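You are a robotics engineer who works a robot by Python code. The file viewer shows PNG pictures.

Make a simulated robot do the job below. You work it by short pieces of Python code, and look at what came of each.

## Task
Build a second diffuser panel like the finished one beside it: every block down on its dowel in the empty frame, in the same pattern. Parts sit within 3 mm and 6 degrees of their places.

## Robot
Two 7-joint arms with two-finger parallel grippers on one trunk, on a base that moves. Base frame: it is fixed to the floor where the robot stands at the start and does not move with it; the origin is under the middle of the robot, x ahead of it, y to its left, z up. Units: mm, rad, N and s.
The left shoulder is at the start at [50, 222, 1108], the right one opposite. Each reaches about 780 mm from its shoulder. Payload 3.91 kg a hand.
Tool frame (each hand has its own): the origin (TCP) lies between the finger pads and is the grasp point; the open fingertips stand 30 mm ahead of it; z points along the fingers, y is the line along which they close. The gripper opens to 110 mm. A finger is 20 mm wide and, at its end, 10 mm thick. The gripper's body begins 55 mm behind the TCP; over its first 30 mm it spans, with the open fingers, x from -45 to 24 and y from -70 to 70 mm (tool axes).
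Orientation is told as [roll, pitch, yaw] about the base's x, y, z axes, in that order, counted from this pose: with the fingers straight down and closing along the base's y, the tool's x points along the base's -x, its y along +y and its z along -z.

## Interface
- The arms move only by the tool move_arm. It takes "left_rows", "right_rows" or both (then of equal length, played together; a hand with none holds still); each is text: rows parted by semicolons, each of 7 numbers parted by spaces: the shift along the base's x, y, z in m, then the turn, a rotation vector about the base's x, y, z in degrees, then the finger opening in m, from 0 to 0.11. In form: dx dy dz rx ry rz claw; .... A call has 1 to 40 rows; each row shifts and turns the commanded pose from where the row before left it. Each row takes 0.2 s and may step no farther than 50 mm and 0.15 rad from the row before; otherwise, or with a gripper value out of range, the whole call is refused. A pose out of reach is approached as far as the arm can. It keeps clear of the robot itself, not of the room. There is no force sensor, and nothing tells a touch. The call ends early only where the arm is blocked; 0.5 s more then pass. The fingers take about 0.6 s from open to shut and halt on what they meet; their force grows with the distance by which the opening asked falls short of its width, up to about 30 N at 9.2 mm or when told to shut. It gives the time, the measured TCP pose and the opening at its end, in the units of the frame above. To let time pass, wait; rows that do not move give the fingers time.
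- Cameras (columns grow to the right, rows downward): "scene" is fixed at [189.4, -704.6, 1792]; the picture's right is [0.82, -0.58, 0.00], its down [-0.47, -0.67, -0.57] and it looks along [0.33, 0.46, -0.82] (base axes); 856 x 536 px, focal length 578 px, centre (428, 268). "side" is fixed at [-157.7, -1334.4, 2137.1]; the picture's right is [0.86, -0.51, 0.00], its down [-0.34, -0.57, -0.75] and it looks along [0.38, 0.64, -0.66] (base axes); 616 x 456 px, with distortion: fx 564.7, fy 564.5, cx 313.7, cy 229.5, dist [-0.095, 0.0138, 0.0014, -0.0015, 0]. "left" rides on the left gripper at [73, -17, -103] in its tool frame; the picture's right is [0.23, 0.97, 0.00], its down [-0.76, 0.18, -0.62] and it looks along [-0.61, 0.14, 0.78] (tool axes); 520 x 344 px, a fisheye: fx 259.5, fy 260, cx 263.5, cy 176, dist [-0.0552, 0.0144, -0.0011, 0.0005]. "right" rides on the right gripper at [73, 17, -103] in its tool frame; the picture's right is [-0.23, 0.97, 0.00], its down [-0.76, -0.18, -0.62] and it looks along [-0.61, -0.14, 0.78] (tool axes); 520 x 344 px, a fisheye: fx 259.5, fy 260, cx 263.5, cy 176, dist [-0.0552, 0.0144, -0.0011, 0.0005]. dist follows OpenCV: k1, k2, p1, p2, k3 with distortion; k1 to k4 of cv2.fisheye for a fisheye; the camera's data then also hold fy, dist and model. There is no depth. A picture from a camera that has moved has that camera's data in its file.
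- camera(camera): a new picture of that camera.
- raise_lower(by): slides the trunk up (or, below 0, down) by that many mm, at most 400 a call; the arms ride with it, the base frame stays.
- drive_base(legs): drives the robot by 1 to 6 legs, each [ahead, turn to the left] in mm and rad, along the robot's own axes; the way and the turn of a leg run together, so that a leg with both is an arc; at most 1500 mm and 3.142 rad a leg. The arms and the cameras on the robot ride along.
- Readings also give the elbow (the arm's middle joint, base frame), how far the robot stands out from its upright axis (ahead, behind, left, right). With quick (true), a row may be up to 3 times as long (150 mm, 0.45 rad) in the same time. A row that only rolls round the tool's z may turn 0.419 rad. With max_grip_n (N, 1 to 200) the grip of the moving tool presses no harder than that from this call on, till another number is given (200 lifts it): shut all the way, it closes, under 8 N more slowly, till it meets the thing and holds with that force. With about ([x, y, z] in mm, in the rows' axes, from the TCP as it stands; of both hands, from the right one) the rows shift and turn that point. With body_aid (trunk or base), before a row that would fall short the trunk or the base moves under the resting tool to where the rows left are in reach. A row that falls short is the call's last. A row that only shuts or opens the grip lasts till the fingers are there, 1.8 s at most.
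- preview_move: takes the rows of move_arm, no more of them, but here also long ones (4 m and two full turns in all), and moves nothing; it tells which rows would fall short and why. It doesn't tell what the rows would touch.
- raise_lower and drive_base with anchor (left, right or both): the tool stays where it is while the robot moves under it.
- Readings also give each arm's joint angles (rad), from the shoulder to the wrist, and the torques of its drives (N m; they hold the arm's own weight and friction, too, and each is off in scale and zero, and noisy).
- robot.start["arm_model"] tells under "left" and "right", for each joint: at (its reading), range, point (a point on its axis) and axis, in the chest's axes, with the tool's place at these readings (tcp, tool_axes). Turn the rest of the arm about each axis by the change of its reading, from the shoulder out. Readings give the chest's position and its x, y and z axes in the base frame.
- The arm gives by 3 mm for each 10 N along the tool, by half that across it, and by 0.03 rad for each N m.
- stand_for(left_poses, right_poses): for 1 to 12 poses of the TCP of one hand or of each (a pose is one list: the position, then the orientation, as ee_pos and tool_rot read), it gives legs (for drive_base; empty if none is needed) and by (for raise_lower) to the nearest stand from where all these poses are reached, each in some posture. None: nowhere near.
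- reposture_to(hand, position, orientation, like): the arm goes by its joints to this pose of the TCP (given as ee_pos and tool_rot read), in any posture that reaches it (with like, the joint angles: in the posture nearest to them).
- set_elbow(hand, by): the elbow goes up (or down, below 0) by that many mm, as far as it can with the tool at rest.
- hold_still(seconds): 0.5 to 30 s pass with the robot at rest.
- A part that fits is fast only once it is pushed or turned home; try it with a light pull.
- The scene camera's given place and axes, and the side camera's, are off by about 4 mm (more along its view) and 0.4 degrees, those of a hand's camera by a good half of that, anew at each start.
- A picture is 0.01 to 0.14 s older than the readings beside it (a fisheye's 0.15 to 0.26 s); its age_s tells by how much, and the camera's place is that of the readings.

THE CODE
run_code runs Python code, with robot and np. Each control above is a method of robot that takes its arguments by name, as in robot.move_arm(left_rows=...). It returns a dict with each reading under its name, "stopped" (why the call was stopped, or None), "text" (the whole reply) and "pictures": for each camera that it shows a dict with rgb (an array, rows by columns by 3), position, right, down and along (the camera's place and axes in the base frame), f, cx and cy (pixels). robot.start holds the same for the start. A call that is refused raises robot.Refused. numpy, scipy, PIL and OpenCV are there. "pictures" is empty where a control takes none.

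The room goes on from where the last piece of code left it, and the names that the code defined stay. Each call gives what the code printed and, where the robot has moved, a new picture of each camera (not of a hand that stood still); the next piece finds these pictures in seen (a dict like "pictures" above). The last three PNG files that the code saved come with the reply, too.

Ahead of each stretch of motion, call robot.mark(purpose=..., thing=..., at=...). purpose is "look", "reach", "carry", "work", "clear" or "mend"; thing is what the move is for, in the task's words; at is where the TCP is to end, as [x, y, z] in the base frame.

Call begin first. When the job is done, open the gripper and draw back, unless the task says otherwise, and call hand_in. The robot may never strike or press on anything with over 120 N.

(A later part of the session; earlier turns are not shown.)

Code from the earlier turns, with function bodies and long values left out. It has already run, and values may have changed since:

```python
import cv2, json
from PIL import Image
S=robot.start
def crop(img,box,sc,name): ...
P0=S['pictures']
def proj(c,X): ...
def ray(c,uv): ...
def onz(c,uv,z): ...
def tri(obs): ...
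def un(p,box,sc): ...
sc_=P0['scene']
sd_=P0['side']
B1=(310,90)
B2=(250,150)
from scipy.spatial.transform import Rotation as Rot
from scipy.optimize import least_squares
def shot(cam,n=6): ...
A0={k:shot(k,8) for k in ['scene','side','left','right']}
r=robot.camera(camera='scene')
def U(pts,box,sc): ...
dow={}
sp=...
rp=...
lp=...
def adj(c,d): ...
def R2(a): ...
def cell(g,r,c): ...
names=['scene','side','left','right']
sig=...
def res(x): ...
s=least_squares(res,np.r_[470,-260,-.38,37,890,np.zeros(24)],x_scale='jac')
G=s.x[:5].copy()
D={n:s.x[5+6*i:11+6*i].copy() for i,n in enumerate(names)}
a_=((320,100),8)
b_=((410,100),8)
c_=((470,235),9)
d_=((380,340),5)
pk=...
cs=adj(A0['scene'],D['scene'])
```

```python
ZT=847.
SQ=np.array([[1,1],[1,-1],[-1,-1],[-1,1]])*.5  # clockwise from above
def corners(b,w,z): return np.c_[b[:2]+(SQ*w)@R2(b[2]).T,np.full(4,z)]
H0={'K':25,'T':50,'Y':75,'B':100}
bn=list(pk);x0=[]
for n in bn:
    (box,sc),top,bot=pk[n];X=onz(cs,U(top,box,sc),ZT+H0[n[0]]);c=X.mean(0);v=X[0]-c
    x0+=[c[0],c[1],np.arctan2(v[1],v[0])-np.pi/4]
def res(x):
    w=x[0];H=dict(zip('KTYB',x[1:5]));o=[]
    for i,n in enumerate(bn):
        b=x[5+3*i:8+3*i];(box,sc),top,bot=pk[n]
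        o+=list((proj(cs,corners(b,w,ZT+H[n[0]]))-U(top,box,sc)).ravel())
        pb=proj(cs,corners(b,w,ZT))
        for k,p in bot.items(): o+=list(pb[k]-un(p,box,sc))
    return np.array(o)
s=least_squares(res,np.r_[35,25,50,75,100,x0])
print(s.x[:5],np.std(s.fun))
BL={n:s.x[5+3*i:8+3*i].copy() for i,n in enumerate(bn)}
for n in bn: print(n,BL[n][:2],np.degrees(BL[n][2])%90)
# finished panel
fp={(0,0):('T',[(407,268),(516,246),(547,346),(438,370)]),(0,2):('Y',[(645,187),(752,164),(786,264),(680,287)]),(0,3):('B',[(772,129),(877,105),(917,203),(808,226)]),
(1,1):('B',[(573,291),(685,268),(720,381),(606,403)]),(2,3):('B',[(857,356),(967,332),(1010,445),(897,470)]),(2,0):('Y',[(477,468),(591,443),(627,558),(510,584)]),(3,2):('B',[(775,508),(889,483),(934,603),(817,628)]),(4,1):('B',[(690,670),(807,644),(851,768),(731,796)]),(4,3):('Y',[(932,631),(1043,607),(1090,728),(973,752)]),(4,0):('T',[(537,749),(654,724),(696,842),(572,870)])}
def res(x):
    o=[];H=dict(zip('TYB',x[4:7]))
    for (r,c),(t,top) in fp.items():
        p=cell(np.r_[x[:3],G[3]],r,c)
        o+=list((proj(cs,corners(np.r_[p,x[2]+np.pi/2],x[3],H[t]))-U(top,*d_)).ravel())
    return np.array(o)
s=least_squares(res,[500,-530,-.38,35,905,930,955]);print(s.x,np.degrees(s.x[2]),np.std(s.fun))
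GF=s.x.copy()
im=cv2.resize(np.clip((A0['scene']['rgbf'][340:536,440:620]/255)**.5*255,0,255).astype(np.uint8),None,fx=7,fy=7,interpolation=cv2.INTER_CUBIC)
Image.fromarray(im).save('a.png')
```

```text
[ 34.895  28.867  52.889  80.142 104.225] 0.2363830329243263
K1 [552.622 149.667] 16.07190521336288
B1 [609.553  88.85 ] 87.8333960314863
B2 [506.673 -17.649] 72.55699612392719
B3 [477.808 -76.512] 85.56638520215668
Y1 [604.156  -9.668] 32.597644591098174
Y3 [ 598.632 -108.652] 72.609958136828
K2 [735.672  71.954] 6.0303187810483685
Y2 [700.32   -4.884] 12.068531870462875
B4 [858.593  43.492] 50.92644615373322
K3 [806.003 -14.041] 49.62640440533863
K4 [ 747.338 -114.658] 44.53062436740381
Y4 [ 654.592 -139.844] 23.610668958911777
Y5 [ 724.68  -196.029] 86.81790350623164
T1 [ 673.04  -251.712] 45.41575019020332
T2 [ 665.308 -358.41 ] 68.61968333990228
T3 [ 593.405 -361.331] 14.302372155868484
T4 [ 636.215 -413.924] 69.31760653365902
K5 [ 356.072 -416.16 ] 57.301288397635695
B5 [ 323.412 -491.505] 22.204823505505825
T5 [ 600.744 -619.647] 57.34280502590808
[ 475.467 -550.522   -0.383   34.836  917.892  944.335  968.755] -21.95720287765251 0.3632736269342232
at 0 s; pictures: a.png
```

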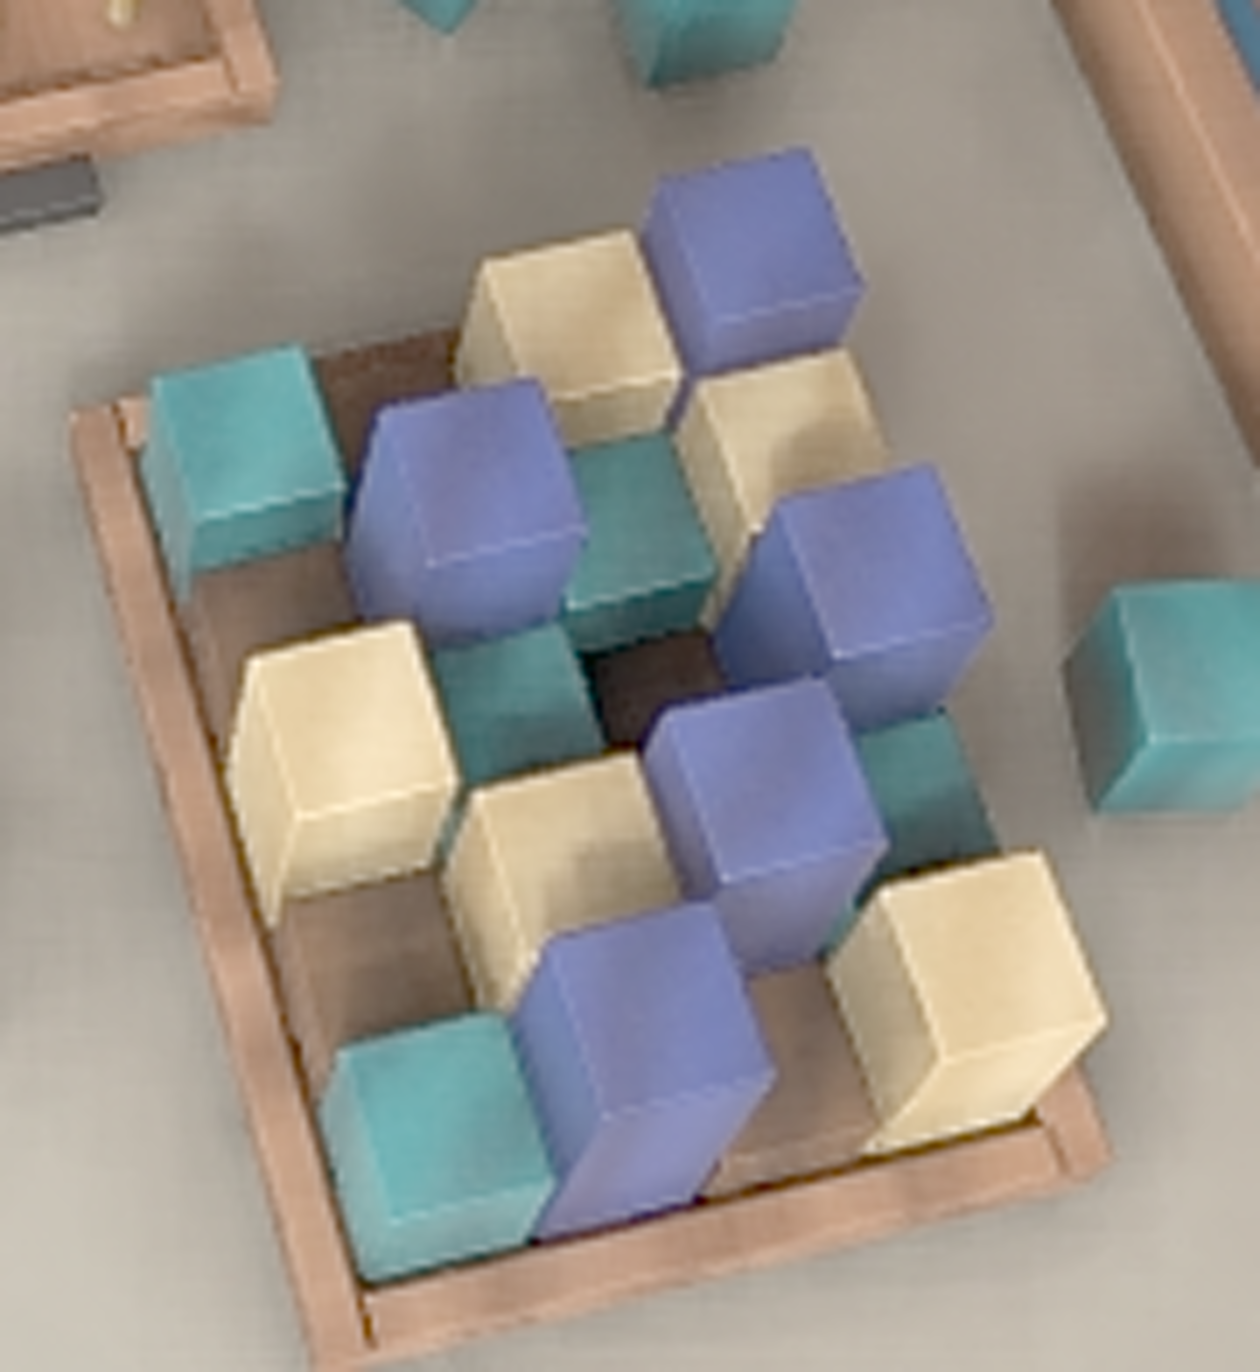

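```python
PAT=['TKYB','KBTY','YTKB','KYBT','TBKY']
TH=G[2]
def uv(p): p=np.atleast_2d(p);return np.c_[p[:,:2]@R2(TH),p[:,2:]]
csd=adj(A0['side'],D['side'])
print('floor/wall',uv(onz(cs,[(310,333),(342,329)],0)),uv(onz(csd,[(100,342),(230,329),(272,323)],0)))
print('table edge',uv(onz(cs,[(316,160),(343,330),(378,535),(400,147),(470,135),(498,132),(580,315),(675,535)],ZT)))
print(uv(onz(csd,[(291,415),(452,393)],ZT)))
crop(A0['scene']['rgb'],(0,0,340,536),3,'a.png')
crop(A0['side']['rgb'],(60,70,300,456),4,'b.png')
crop(A0['side']['rgb'],(340,0,616,456),3,'c.png')
```

```text
floor/wall [[254.26  452.609   0.   ]
 [365.748 442.836   0.   ]] [[-399.821  449.248    0.   ]
 [ 213.914  437.297    0.   ]
 [ 416.019  443.27     0.   ]]
table edge [[ 404.517  407.114  847.   ]
 [ 400.115  -45.169  847.   ]
 [ 400.205 -405.224  847.   ]
 [ 600.426  404.863  847.   ]
 [ 770.339  406.786  847.   ]
 [ 838.105  401.575  847.   ]
 [ 840.215 -115.279  847.   ]
 [ 836.563 -507.452  847.   ]]
[[ 404.721 -550.988  847.   ]
 [ 829.415 -555.818  847.   ]]
at 0 s; pictures: a.png, b.png, c.png
```

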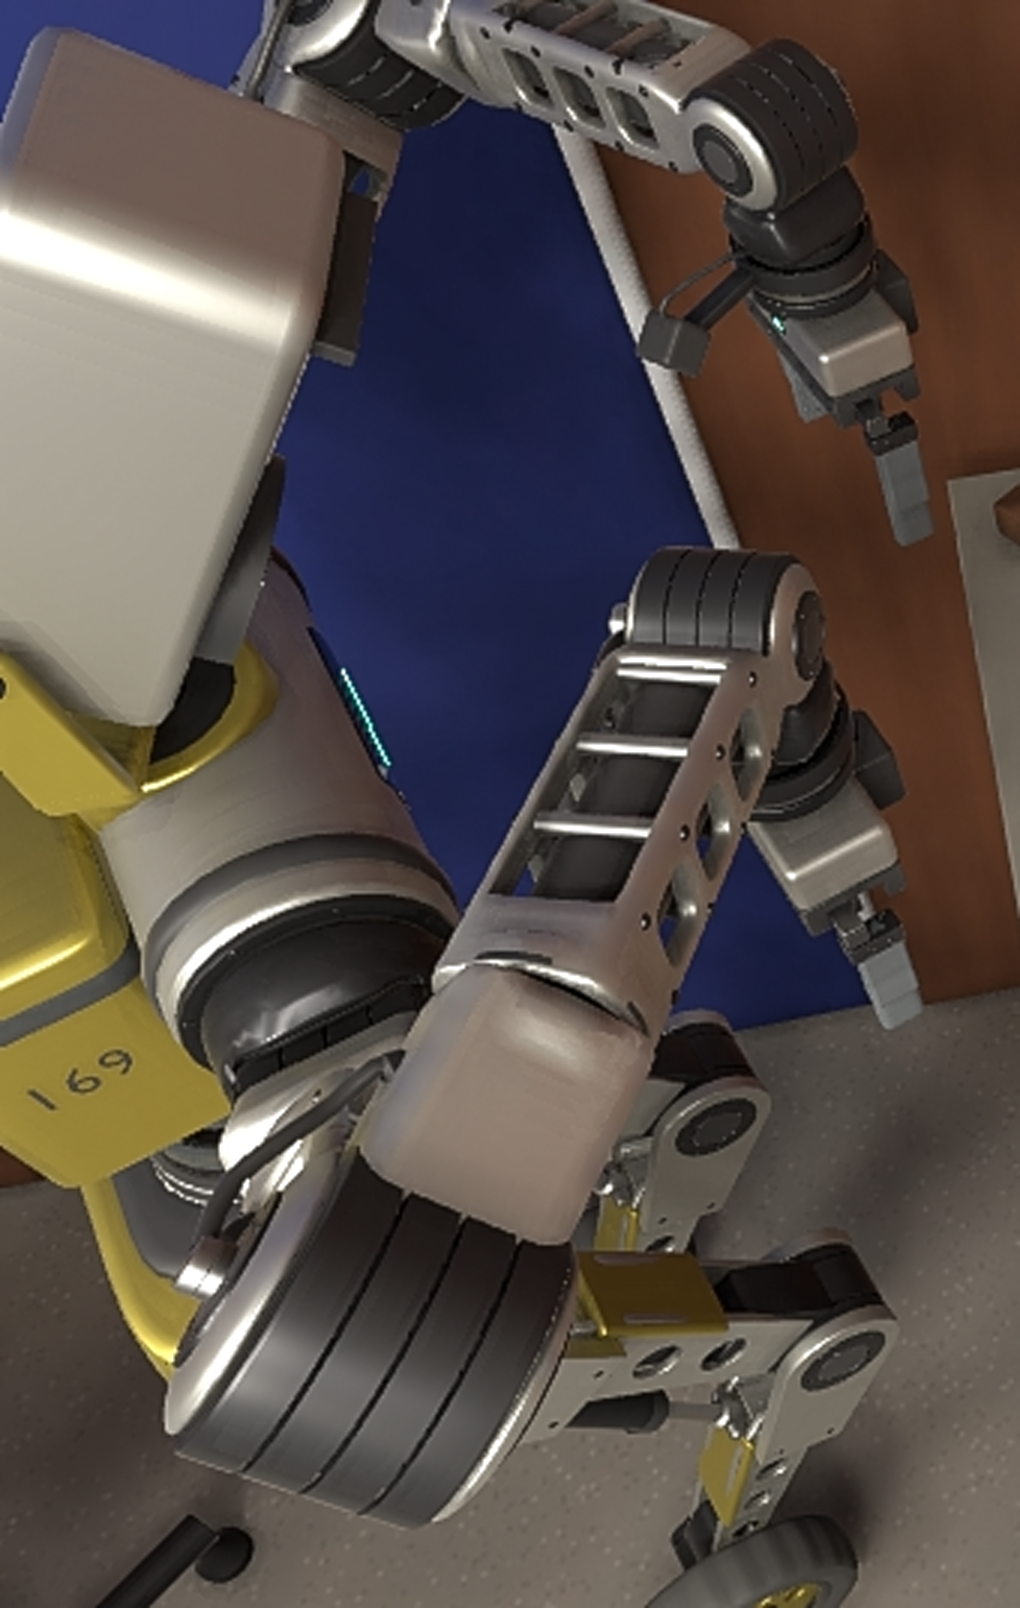

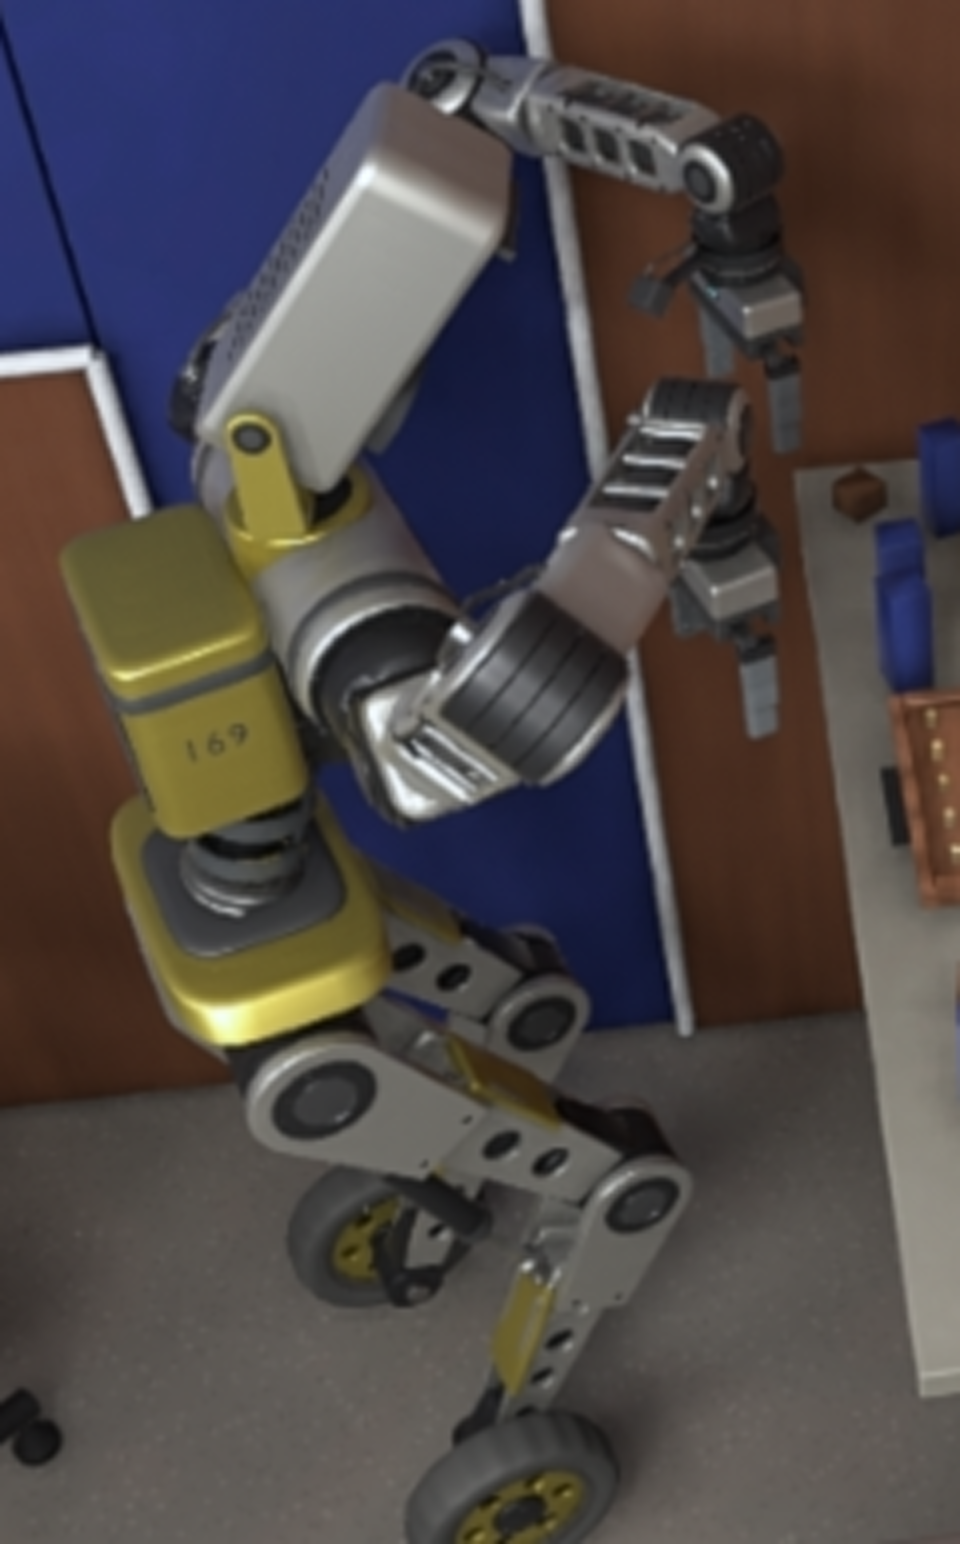

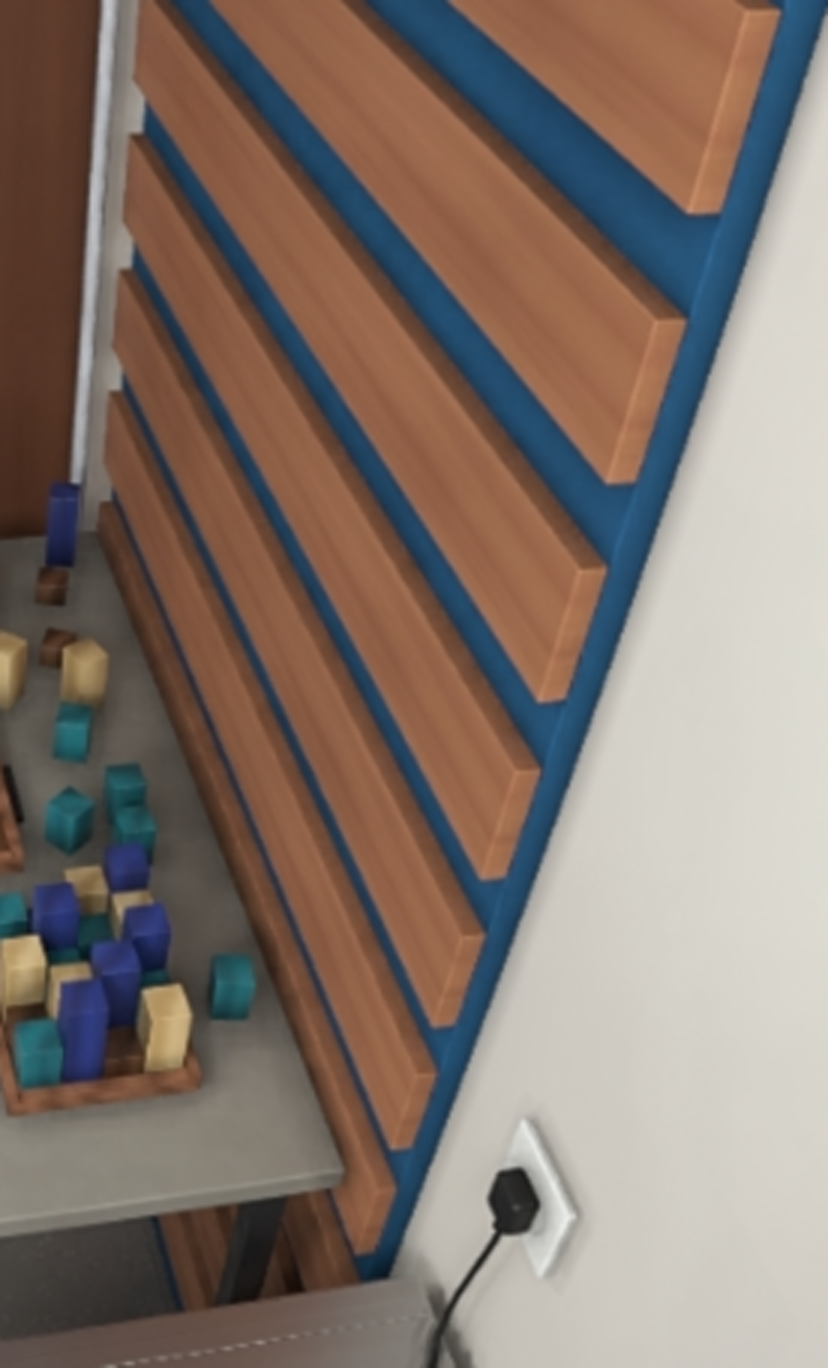

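```python
RD=np.diag([-1.,1,-1])
def Rtool(rot): return Rot.from_euler('xyz',rot).as_matrix()@RD
def pose(r,h): return np.array(r[h+'_ee_pos'],float),Rtool(r[h+'_tool_rot'])
def camtool(c,p,R):
    c2=dict(c);c2['position']=R.T@(c['position']-p)
    for k in ['right','down','along']: c2[k]=R.T@c[k]
    return c2
for h in ['left','right']:
    p,R=pose(S,h);ct=camtool(A0[h],p,R);print(h,ct['position'],ct['right'],ct['down'],ct['along'])
crop(A0['right']['rgb'],(0,60,520,344),3,'a.png')
def boxpts(lo,hi): return np.array([[x,y,z] for x in (lo[0],hi[0]) for y in (lo[1],hi[1]) for z in (lo[2],hi[2])],float)
BE=[(0,1),(2,3),(4,5),(6,7),(0,2),(1,3),(4,6),(5,7),(0,4),(1,5),(2,6),(3,7)]
def view(c,box,sc,gam=1.):
    x0,y0,x1,y1=box
    im=c['rgb'][y0:y1,x0:x1]
    if gam!=1: im=(255*(im/255.)**gam).astype(np.uint8)
    return np.ascontiguousarray(cv2.resize(im,None,fx=sc,fy=sc,interpolation=cv2.INTER_CUBIC))
def dline(im,c,box,sc,A,B,col,n=6):
    P=proj(c,np.linspace(A,B,n));P=(P-np.array(box[:2])+.5)*sc-.5
    cv2.polylines(im,[np.round(P*16).astype(np.int32)],False,col,1,cv2.LINE_AA,4)
def dbox(im,c,box,sc,P,col):
    for i,j in BE: dline(im,c,box,sc,P[i],P[j],col)
ims=[]
for c,box,sc in [(cs,(200,10,330,200),6),(csd,(205,95,280,190),12)]:
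    im=view(c,box,sc,.6);p,R=pose(S,'left')
    for lo,hi,col in [((-45,-70,-85),(24,70,-55),(255,0,0)),((-10,-65,-55),(10,-55,30),(0,255,0)),((-10,55,-55),(10,65,30),(0,255,0)),((68,-22,-108),(78,-12,-98),(255,255,0))]:
        dbox(im,c,box,sc,boxpts(lo,hi)@R.T+p,col)
    dline(im,c,box,sc,p,p+R@[0,0,-190],(0,255,255))
    ims.append(im)
Image.fromarray(np.hstack(ims)).save('b.png')
# slats
for a,b in [((507,57),(108*1/3+340,393/3))]:
    X,e=tri([(cs,a),(csd,b)]);print(uv(X),e)
crop(A0['scene']['rgb'],(470,0,600,170),7,'c.png')
```

```text
left [  72.932  -15.854 -100.289] [0.226 0.974 0.001] [-0.762  0.178 -0.623] [-0.607  0.14   0.782]
right [  74.303   16.4   -103.126] [-0.226  0.974 -0.001] [-0.76  -0.177 -0.625] [-0.609 -0.14   0.781]
[[ 841.069  409.407 1049.003]] [array([ 0.8, -1. ]), array([-0.5,  0.6])]
at 0 s; pictures: a.png, b.png, c.png
```

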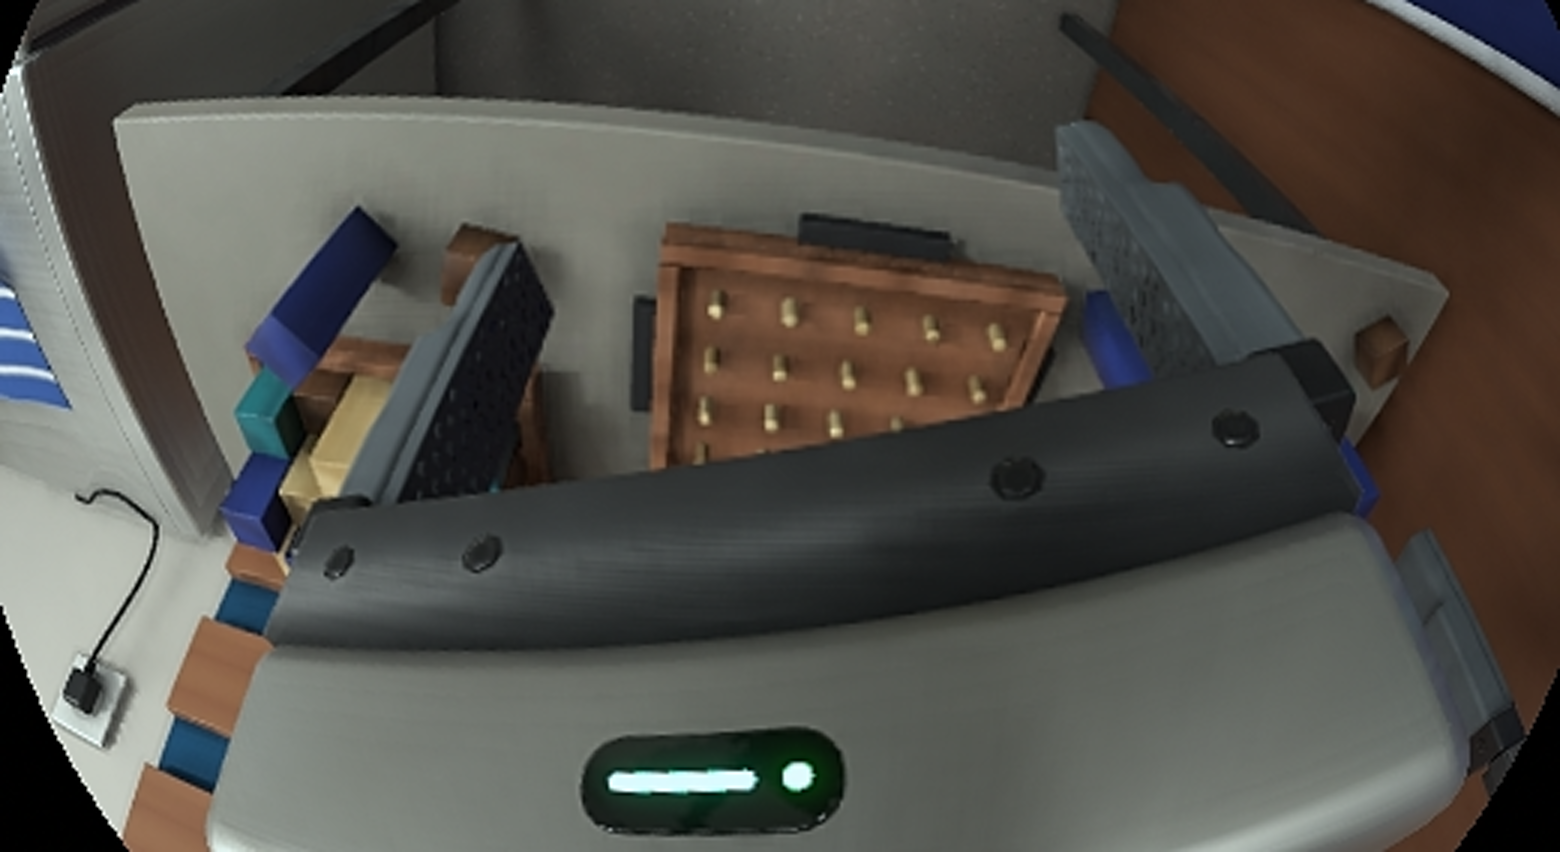

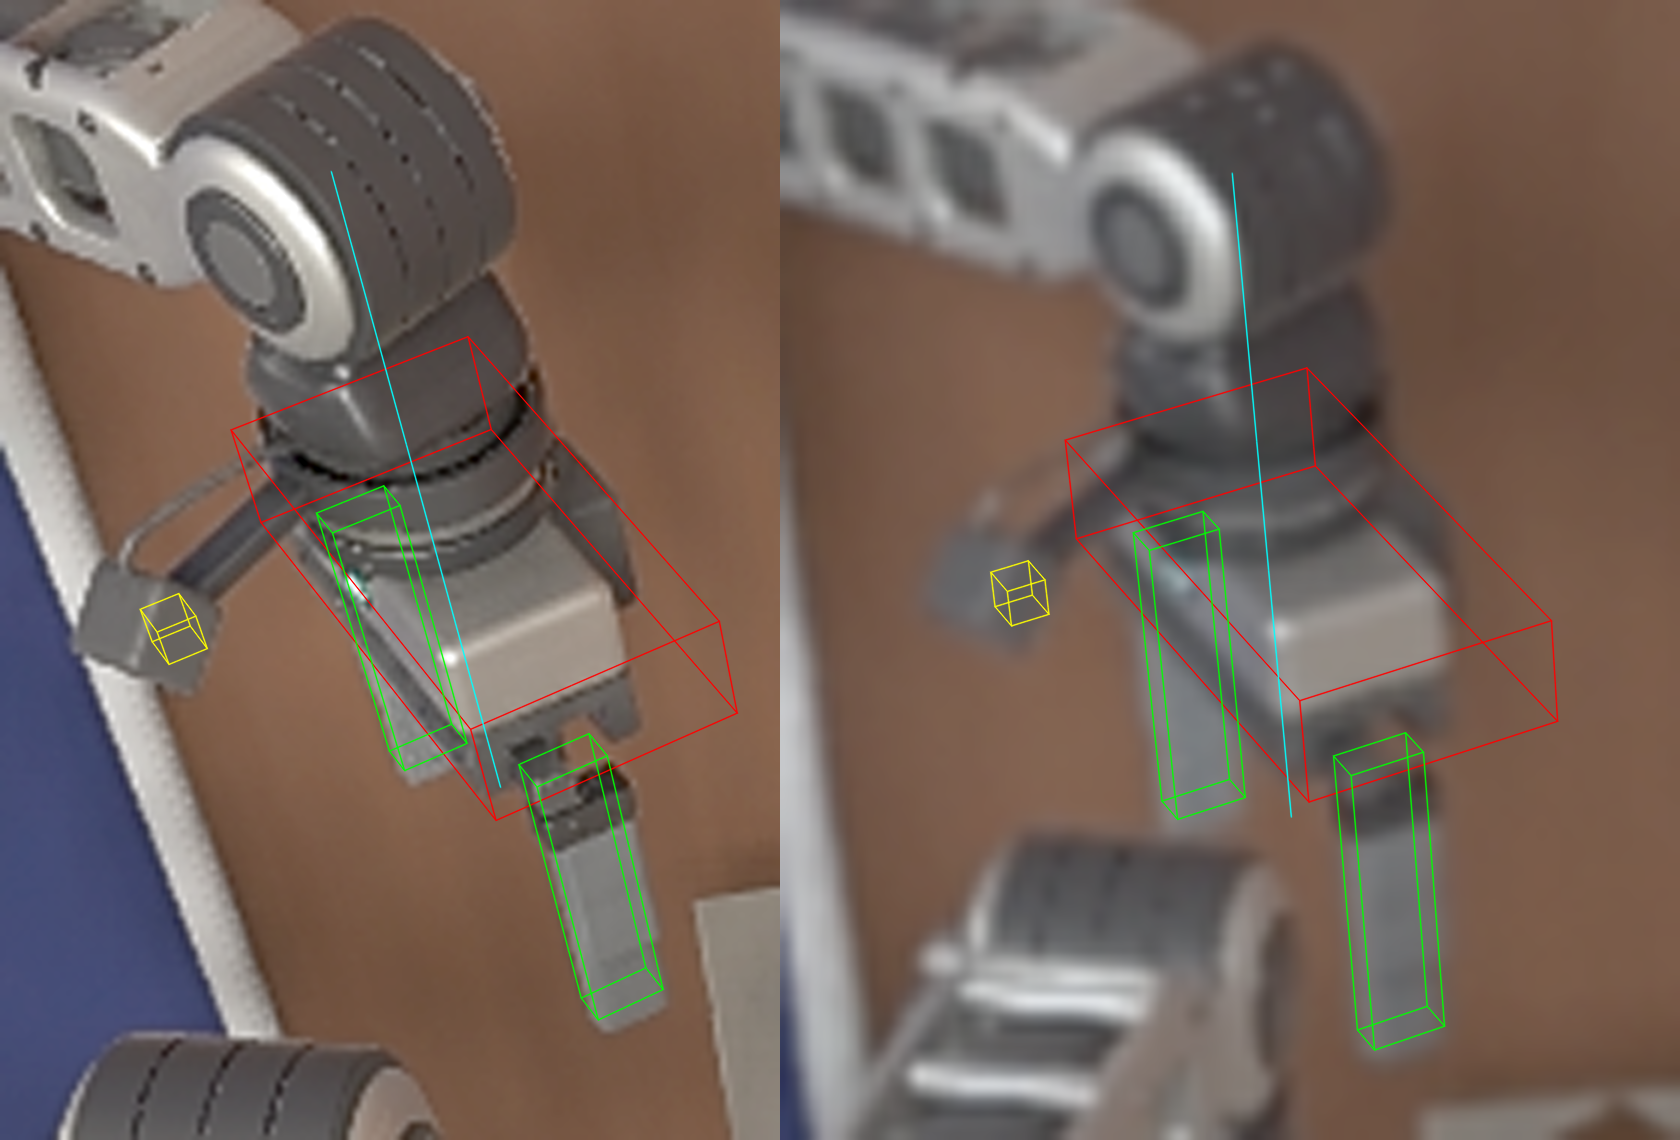

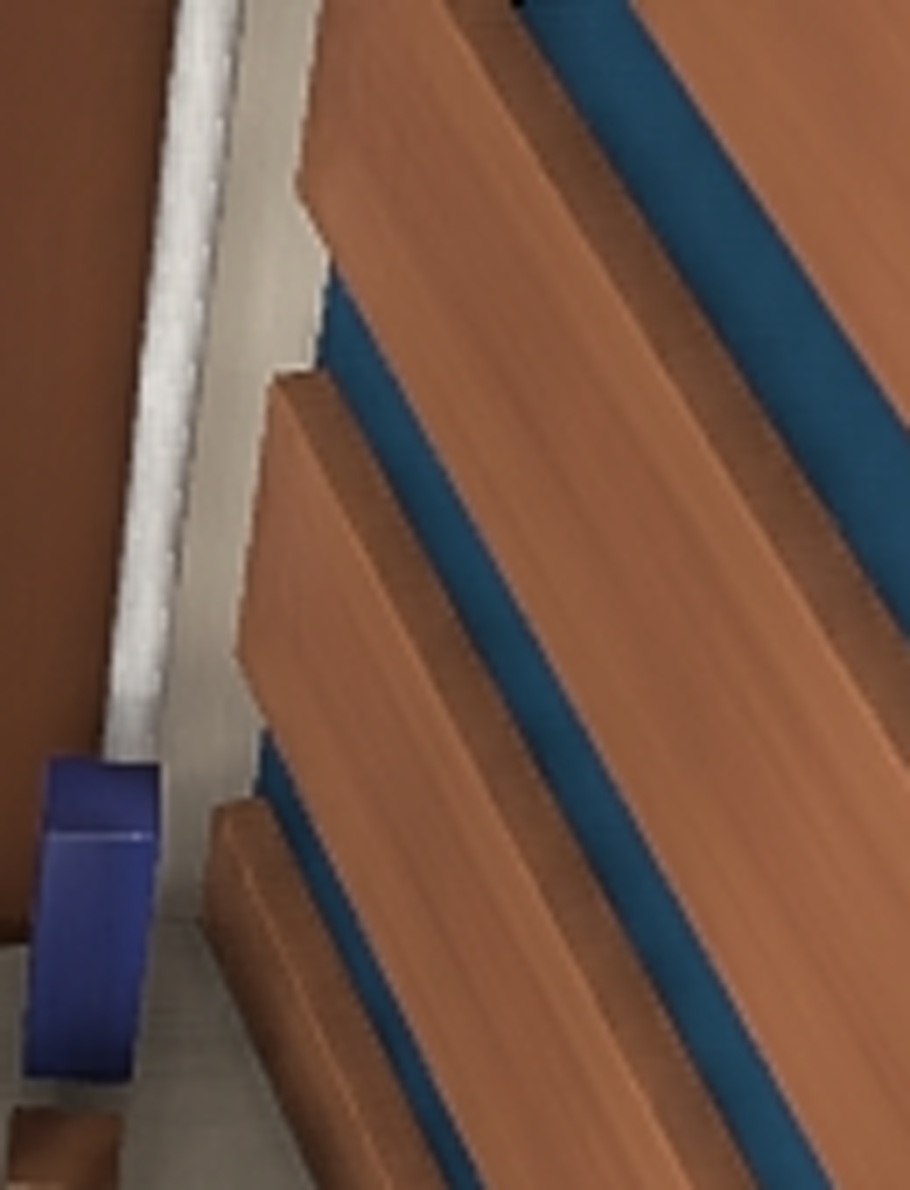

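```python
p,R=pose(S,'right');ct=camtool(A0['right'],p,R);ct['position']=np.array([73,17,-103.])
print('rail',onz(ct,U([(1283,348),(312,512)],(0,60),3),-55))
print('tips',onz(ct,U([(520,242),(555,313),(1057,127),(1060,205),(1095,120),(502,240)],(0,60),3),30))
cr=adj(A0['right'],D['right']);cl=adj(A0['left'],D['left'])
X,e=tri([(cr,un((200,535),(0,60),3)),(csd,un((410,1280),(340,0),3))]);print('cabinet',uv(X),e)
print('cab front',uv(onz(cr,un((22,62),(0,60),3),X[2])))
print('chair',uv(onz(cs,[(76,519)],30)),uv(onz(csd,[(70,430)],30)))
print('legs',uv(onz(cr,U([(1068,20),(440,5)],(0,60),3),0)))
for n,a,b in [('kneeR',(850,1365),(642,1203)),('kneeL',(716,1126),(540,1020))]:
    print(n,tri([(cs,un(a,(0,0),3)),(csd,un(b,(60,70),4))]))
X,e=tri([(cs,un((365,720),(0,0),3)),(cs,un((365,721),(0,0),3))]) if 0 else (0,0)
for h,pts in [('left',[[858.6,43.5,965],[552.6,149.7,890],[484,-244,900]]),('right',[[600.7,-619.6,915],[356,-416,890],[484,-244,900]])]:
    pass
yw=TH
print(robot.stand_for(left_poses=[[858.6,43.5,965,0,0,-.68],[552.6,149.7,890,0,0,.28],[484,-244,900,0,0,yw]],right_poses=[[600.7,-619.6,915,0,0,-.57],[356,-416,890,0,0,-.57],[484,-244,900,0,0,yw]]))
```

```text
rail [[ 25.198  53.413 -55.   ]
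 [ 24.363 -52.806 -55.   ]]
tips [[  9.692 -55.31   30.   ]
 [ -9.173 -54.986  30.   ]
 [ 10.442  54.557  30.   ]
 [ -6.887  54.133  30.   ]
 [ 10.797  62.553  30.   ]
 [ 11.248 -59.064  30.   ]]
cabinet [[ 861.531 -656.294  844.269]] [array([-0.2, -0.5]), array([ 0.4, -0.5])]
cab front [[ 350.963 -650.885  844.269]]
chair [[-461.472  -12.092   30.   ]] [[-462.842  -18.159   30.   ]]
legs [[ 457.806  366.372    0.   ]
 [ 561.923 -656.833    0.   ]]
kneeR (array([ 145.401, -176.929,  451.627]), [array([-1.1, -0.1]), array([0.7, 0.2])])
kneeL (array([144.6  ,  69.674, 443.415]), [array([-0.3, -0.1]), array([0.2, 0.1])])
{'stopped': None, 'text': 'legs: [[0.0, -0.321], [237.2, 0.0], [0.0, 0.059]]\nby: 100.0', 'legs': [[0.0, -0.321], [237.2, 0.0], [0.0, 0.059]], 'by': 100.0, 'pictures': {}}
at 0 s; pictures: scene, side
```

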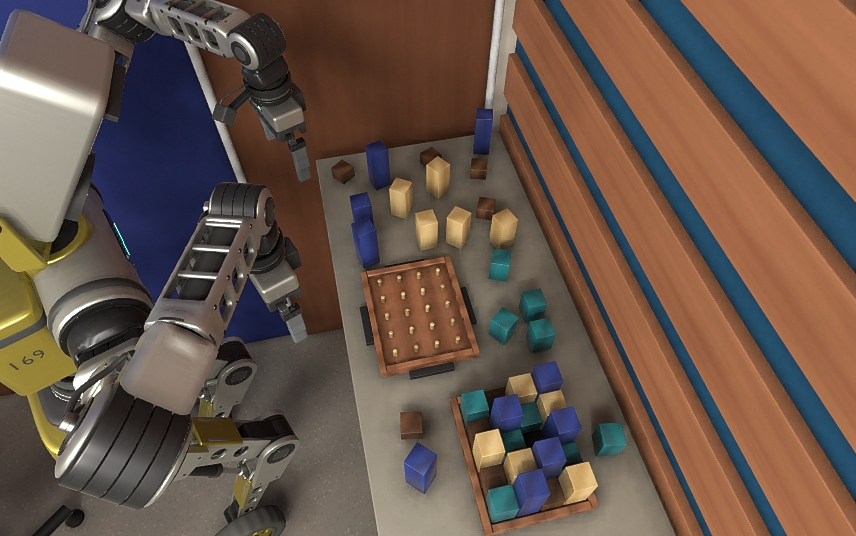

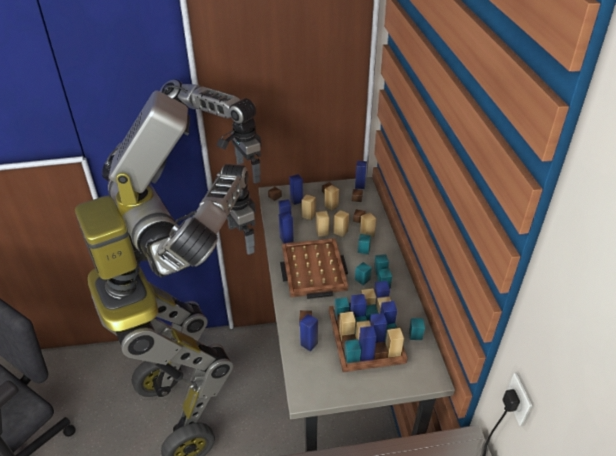

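```python
HH={'K':30.,'T':55.,'Y':80.,'B':105.};W=35.;ZF=ZT+12
def Rof(yaw,tilt=0.): return Rot.from_euler('ZY',[yaw,-tilt]).as_matrix()@RD
def xy(u,v): return R2(TH)@np.array([u,v],float)
def surf(lo,hi,st=7.):
    ax=[np.linspace(lo[i],hi[i],max(2,int(np.ceil((hi[i]-lo[i])/st))+1)) for i in range(3)]
    P=np.stack(np.meshgrid(*ax,indexing='ij'),-1).reshape(-1,3)
    m=np.any((np.abs(P-lo)<1e-6)|(np.abs(P-hi)<1e-6),1);return P[m]
def gboxes(h,w):
    s=-1 if h=='left' else 1;o=[]
    for g in (-1,1):
        for z0,z1,t in [(5,30,10),(-55,5,15)]:
            y=sorted([g*w/2,g*(w/2+t)]);o.append(((-10,y[0],z0),(10,y[1],z1)))
    o+=[((-25,-57,-112),(25,57,-55)),((-46,-24,-115),(-25,24,-68)),((62,s*19-20,-138),(104,s*19+20,-86))]
    return o
def cyl(r,z0,z1): return np.array([[r*np.cos(a),r*np.sin(a),z] for a in np.linspace(0,2*np.pi,20,endpoint=False) for z in np.linspace(z0,z1,4)])
_gc={}
def gpts(h,w):
    k=(h,round(w))
    if k not in _gc: _gc[k]=np.vstack([surf(np.array(a,float),np.array(b,float)) for a,b in gboxes(h,round(w))]+[cyl(42,-150,-112),cyl(60,-230,-150)])
    return _gc[k]
def sdf(P,b): # b: x,y,yaw,hx,hy,z0,z1
    q=(P[:,:2]-b[:2])@R2(b[2]);d=np.c_[np.abs(q)-b[3:5],np.abs(P[:,2]-(b[5]+b[6])/2)-(b[6]-b[5])/2]
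    return np.linalg.norm(np.maximum(d,0),axis=1)+np.minimum(d.max(1),0)
LOOSE=set(bn);PLACED={}
def obst(skip=()):
    o={}
    for n in LOOSE:
        if n not in skip: o[n]=np.r_[BL[n],W/2,W/2,ZT,ZT+HH[n[0]]]
    for r in range(5):
        for c in range(4):
            o['F%d%d'%(r,c)]=np.r_[cell(np.r_[GF[:3],G[3]],r,c),GF[2],W/2,W/2,ZT,ZF+HH[PAT[r][c]]+3]
            if (r,c) in PLACED and (r,c) not in skip: o['P%d%d'%(r,c)]=np.r_[cell(G,r,c),G[2],W/2,W/2,ZT,ZF+HH[PAT[r][c]]]
    o['back']=np.r_[xy(1040,0),TH,200,2000,0,3000];o['side']=np.r_[xy(0,635),TH,2000,200,0,3000]
    return o
def clear(P,o):
    best=(1e9,None);c=P[:,:2].mean(0)
    for n,b in o.items():
        if b[3]<100 and np.hypot(*(b[:2]-c))>260: continue
        d=sdf(P,b).min()
        if d<best[0]: best=(round(d,1),n)
    return best
DEP={'K':15.,'T':19.,'Y':19.,'B':19.}
def gpose(n,yaw,tilt=0.,b=None,z0=None):
    b=BL[n] if b is None else b;z0=ZT if z0 is None else z0
    R=Rof(yaw,tilt);dep=DEP[n[0]]-10*np.sin(tilt)
    tip=np.r_[b[:2],z0+HH[n[0]]-dep]+np.r_[np.cos(yaw),np.sin(yaw),0]*dep*.5*np.tan(tilt)
    return tip-R[:,2]*30,R
L0=set(LOOSE)
for t in 'KTYB':
    for n in sorted(k for k in bn if k[0]==t):
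        q=uv(BL[n][:2])[0];h='left' if q[1]>-100 else 'right';out=[]
        a0=np.degrees(BL[n][2]-TH)%90
        for a in (a0-180,a0-90,a0,a0+90):
            if abs(a)>115: continue
            for tl in ([0,10] if q[0]>745 else [0]):
                p,R=gpose(n,np.radians(a)+TH,np.radians(tl));out.append((round(a),tl,clear(gpts(h,49)@R.T+p,obst([n]))))
        print(n,q.round(),h,[(a,b,float(c[0]),c[1]) for a,b,c in out])
    LOOSE-={k for k in bn if k[0]==t}
LOOSE=L0
```

```text
K1 [459. 343.] left [(-52, 0, 9.5, 'side'), (38, 0, 0.1, 'B1')]
K2 [658. 338.] left [(-62, 0, 4.7, 'side'), (28, 0, 20.1, 'Y2')]
K3 [755. 284.] left [(-109, 0, 23.4, 'back'), (-109, 10, 11.4, 'back'), (-19, 0, 3.0, 'B4'), (-19, 10, 3.0, 'B4'), (71, 0, 16.2, 'B4'), (71, 10, 24.8, 'Y2')]
K4 [737. 168.] left [(-114, 0, 30.9, 'Y5'), (-24, 0, 20.9, 'Y5'), (66, 0, 30.9, 'Y5')]
K5 [ 484. -256.] right [(-101, 0, 13.4, 'B5'), (-11, 0, 1.8, 'B5'), (79, 0, 26.0, 'B5')]
T1 [718.  14.] left [(-113, 0, 46.1, 'Y5'), (-23, 0, 11.7, 'Y5'), (67, 0, 46.1, 'Y5')]
T2 [751. -88.] left [(-90, 0, 16.1, 'T3'), (-90, 10, 18.2, 'T3'), (0, 0, 7.9, 'T4'), (0, 10, 7.8, 'T4'), (90, 0, 16.1, 'T3'), (90, 10, 14.6, 'T3')]
T3 [ 685. -118.] right [(-54, 0, 12.1, 'T2'), (36, 0, 11.9, 'T4')]
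T4 [ 744. -151.] right [(-89, 0, 14.5, 'T3'), (1, 0, 7.9, 'T2'), (91, 0, 14.5, 'T3')]
T5 [ 787. -355.] right [(-101, 0, -7.4, 'back'), (-101, 10, -14.5, 'back'), (-11, 0, -6.2, 'back'), (-11, 10, 16.4, 'F23'), (79, 0, -7.4, 'back'), (79, 10, -4.8, 'back')]
Y1 [565. 213.] left [(-36, 0, 37.6, 'Y2'), (54, 0, 43.0, 'B1')]
Y2 [653. 253.] left [(-56, 0, 33.6, 'Y1'), (34, 0, 61.0, 'B1')]
Y3 [597. 119.] left [(-86, 0, 3.8, 'Y4'), (4, 0, 31.0, 'Y4'), (94, 0, 3.8, 'Y4')]
Y4 [660. 111.] left [(-45, 0, 16.5, 'Y3'), (45, 0, 13.2, 'Y3')]
Y5 [746.  84.] left [(-72, 0, 32.1, 'back'), (-72, 10, 33.4, 'Y4'), (18, 0, 34.0, 'back'), (18, 10, 37.7, 'Y4'), (108, 0, 24.2, 'back'), (108, 10, 15.9, 'back')]
B1 [534. 307.] left [(-71, 0, 29.6, 'side'), (19, 0, 65.9, 'side'), (109, 0, 68.0, 'side')]
B2 [478. 170.] left [(-86, 0, 39.2, 'B3'), (4, 0, 7.4, 'B3'), (94, 0, 39.2, 'B3')]
B3 [472. 105.] left [(-73, 0, 30.1, 'B2'), (17, 0, 8.9, 'B2'), (107, 0, 30.1, 'B2')]
B4 [782. 356.] left [(-107, 0, -32.4, 'side'), (-107, 10, -57.3, 'side'), (-17, 0, -2.3, 'back'), (-17, 10, 5.5, 'side'), (73, 0, -4.2, 'back'), (73, 10, -0.1, 'back')]
B5 [ 482. -338.] right [(-46, 0, 55.7, 'F20'), (44, 0, 56.6, 'F20')]
at 0 s; pictures: none, as the robot has not moved
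```

```python
print('wall L',uv(onz(cl,U([(1310,138),(1200,265)],(0,0),4),0)),'wall R',uv(onz(cr,U([(1115,5),(1087,115)],(0,60),3),0)))
print('trim L',uv(onz(cl,U([(1314,120)],(0,0),4),0)))
def rowtext(p0,R0,seq):
    o=[]
    for p,R,w in seq:
        d=(p-p0)/1000;rv=np.degrees(Rot.from_matrix(R@R0.T).as_rotvec())
        o.append(' '.join('%.6f'%v for v in d)+' '+' '.join('%.4f'%v for v in rv)+' %.4f'%(w/1000));p0,R0=p,R
    return ';'.join(o)
ST=np.array([225.,-140.])
def emu(p,R):
    Rz=Rot.from_euler('z',-TH).as_matrix();return Rz@p-np.r_[ST,0],Rz@R
def tp(n,a,tl=0):
    a0=np.degrees(BL[n][2]-TH);a=a+((a0-a+45)%90-45);return gpose(n,np.radians(a)+TH,np.radians(tl))
def cp(r,c,a,tl=0,dz=0): return gpose(PAT[r][c],np.radians(a)+TH,np.radians(tl),b=cell(G,r,c),z0=ZF+dz)
up=lambda q,d:(q[0]+[0,0,d],q[1])
tests={'left':[[up(tp('K2',28),120),tp('K2',28),up(tp('K2',28),120),cp(0,1,0,0,100),cp(0,1,0)],
[up(tp('K3',71),120),tp('K3',71),up(tp('K3',71),120),cp(1,0,0,0,100),cp(1,0,0)],
[up(tp('K1',38,15),120),tp('K1',38,15),up(tp('K1',38,15),120),cp(2,2,0,15,100),cp(2,2,0,15)],
[up(tp('B4',-17,10),120),tp('B4',-17,10),up(tp('B4',-17,10),120),cp(0,3,0,10,120),cp(0,3,0,10)]],
'right':[[up(tp('K5',79),120),tp('K5',79),up(tp('K5',79),120),cp(3,0,90,0,100),cp(3,0,90)],
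[up(tp('T5',-11,10),120),tp('T5',-11,10),up(tp('T5',-11,10),120),cp(3,3,0,10,100),cp(3,3,0,10)],
[up(tp('T3',36),120),tp('T3',36),up(tp('T3',36),120),cp(4,0,0,0,100),cp(4,0,0)]]}
for h in tests:
    for t in tests[h]:
        seq=[emu(*q)+(49,) for q in t];kw={h+'_rows':rowtext(*pose(S,h),seq)}
        if h=='right': kw['left_rows']=rowtext(*pose(S,'left'),[(np.array([400,380,1080.]),Rof(0),49)]*len(seq))
        try: print(h,robot.preview_move(**kw)['text'])
        except robot.Refused as e: print(h,'ref',e)
```

```text
wall L [[240.049 448.382   0.   ]
 [452.621 444.875   0.   ]] wall R [[409.216 440.945   0.   ]
 [615.006 449.716   0.   ]]
trim L [[218.816 437.867   0.   ]]
left every row is in reach
left every row is in reach
left left hand would fall short: row 4 (row 4: joint 4 at its end (1 is at the shoulder); short by 262.0 mm and 0.436 rad; another posture of the arm reaches the last pose; with body_aid the robot looks for a place from which the rows are in reach)
left every row is in reach
right right hand would fall short: row 4, 5 (row 4: joint 2 at its end (1 is at the shoulder); short by 137.0 mm and 0.157 rad; another posture of the arm reaches the last pose; with body_aid the robot looks for a place from which the rows are in reach)
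right right hand would fall short: row 2, 4, 5 (row 2: joint 1, 2 at its end (1 is at the shoulder); short by 41.0 mm and 0.0 rad; another posture of the arm reaches the last pose; with body_aid the robot looks for a place from which the rows are in reach)
right right hand would fall short: row 1, 2, 3, 4, 5 (row 1: joint 1, 2 at its end (1 is at the shoulder); short by 151.0 mm and 0.279 rad; another posture of the arm reaches the last pose; with body_aid the robot looks for a place from which the rows are in reach)
at 0 s; pictures: scene, side
```

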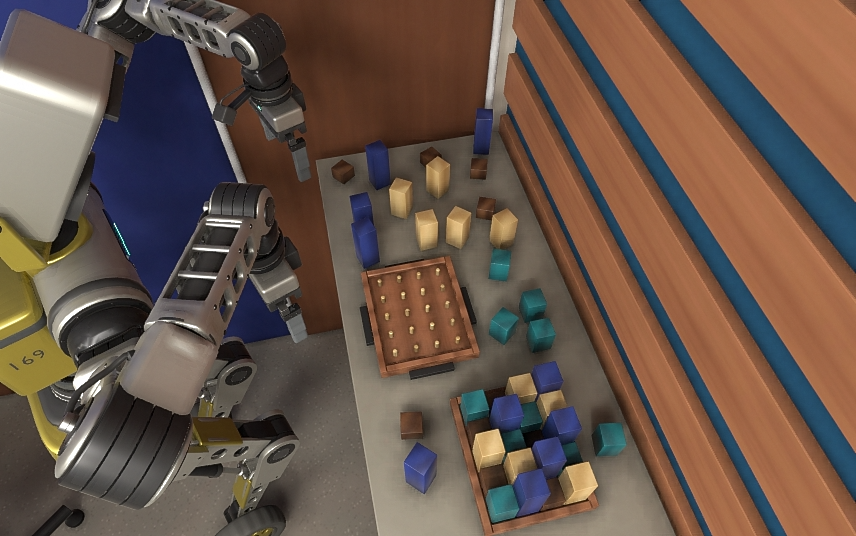

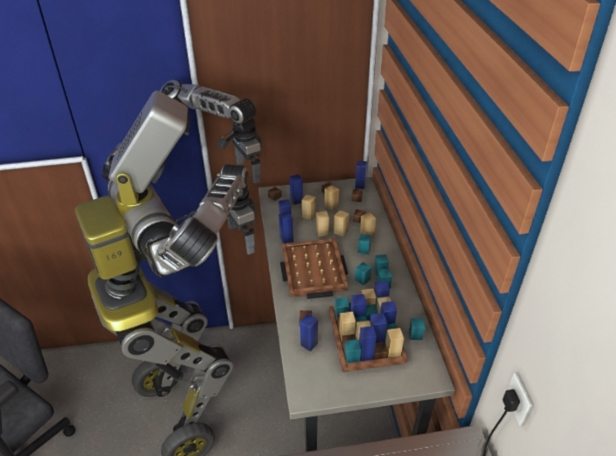

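```python
AM=S['arm_model']
def fk(h,q,full=False):
    m=AM[h];R=np.eye(3);t=np.zeros(3);pts=[];axs=[]
    for i in range(7):
        a=np.array(m['axis'][i]);a/=np.linalg.norm(a);p=np.array(m['point'][i])
        pts.append(R@p+t);axs.append(R@a)
        Ri=cv2.Rodrigues(a*(q[i]-m['at'][i]))[0];t=R@(p-Ri@p)+t;R=R@Ri
    P=R@np.array(m['tcp'])+t;Rt=R@np.array(m['tool_axes']).T
    return (P,Rt,np.array(pts),np.array(axs)) if full else (P,Rt)
def ik(h,p,R,q0,sw=None,it=40):
    q=np.array(q0,float)
    for k in range(it):
        P,Rt,pts,axs=fk(h,q,True)
        J=np.vstack([np.cross(axs,P-pts).T/300,axs.T]);e=np.r_[(p-P)/300,cv2.Rodrigues(R@Rt.T)[0].ravel()]
        if sw is not None:
            s0=swiv(h,pts);g=[]
            for i in range(7):
                p2=pts.copy()
                for j in (3,5):
                    if j>i: p2[j]=pts[j]+1e-4*np.cross(axs[i],pts[j]-pts[i])
                g.append((swiv(h,p2)-s0)/1e-4)
            J=np.vstack([J,np.array(g)*.5]);e=np.r_[e,(sw-s0)*.5]
        if np.abs(e).max()<1e-4: return q,True
        d=J.T@np.linalg.solve(J@J.T+1e-4*np.eye(len(e)),e);q+=d*min(1,.4/np.abs(d).max())
    return q,False
def swiv(h,pts):
    d=pts[5]-pts[1];d/=np.linalg.norm(d);e=pts[3]-pts[1];upv=np.array([0,0,1.])-d*d[2];upv/=np.linalg.norm(upv);out=np.cross(upv,d)*(1 if h=='left' else -1)
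    return np.arctan2(e@upv,e@out)
for h in ['left','right']:
    q=S[h+'_joint angles'];P,Rt,pts,axs=fk(h,q,True);print(h,P,np.degrees(swiv(h,pts)),np.linalg.norm(pts[3]-pts[1]),np.linalg.norm(pts[5]-pts[3]))
def margin(h,q):
    r=np.array(AM[h]['range']);m=np.minimum(q-r[:,0],r[:,1]-q);return m.min(),m.argmin()+1
qL=np.array(S['left_joint angles']);qR=np.array(S['right_joint angles'])
qRm=qL*[1,1,-1,1,-1,1,-1]
for sg in [[1,1,-1,1,-1,1,-1],[1,1,1,1,1,1,1],[1,1,-1,1,-1,-1,-1],[1,1,-1,1,1,1,-1]]:
    print(sg,fk('right',qL*sg)[0])
```

```text
left [402.983  24.843  17.432] 22.22447716485367 298.28920416804334 288.7405246786705
right [ 262.06  -218.8    -12.911] 35.17030274116274 298.2928090977279 288.6156615299923
[1, 1, -1, 1, -1, 1, -1] [ 279.445 -547.729  -72.271]
[1, 1, 1, 1, 1, 1, 1] [403.118 -24.963  17.431]
[1, 1, -1, 1, -1, -1, -1] [ 254.216 -633.052  295.433]
[1, 1, -1, 1, 1, 1, -1] [  87.853 -586.539  172.4  ]
at 0 s; pictures: none, as the robot has not moved
```

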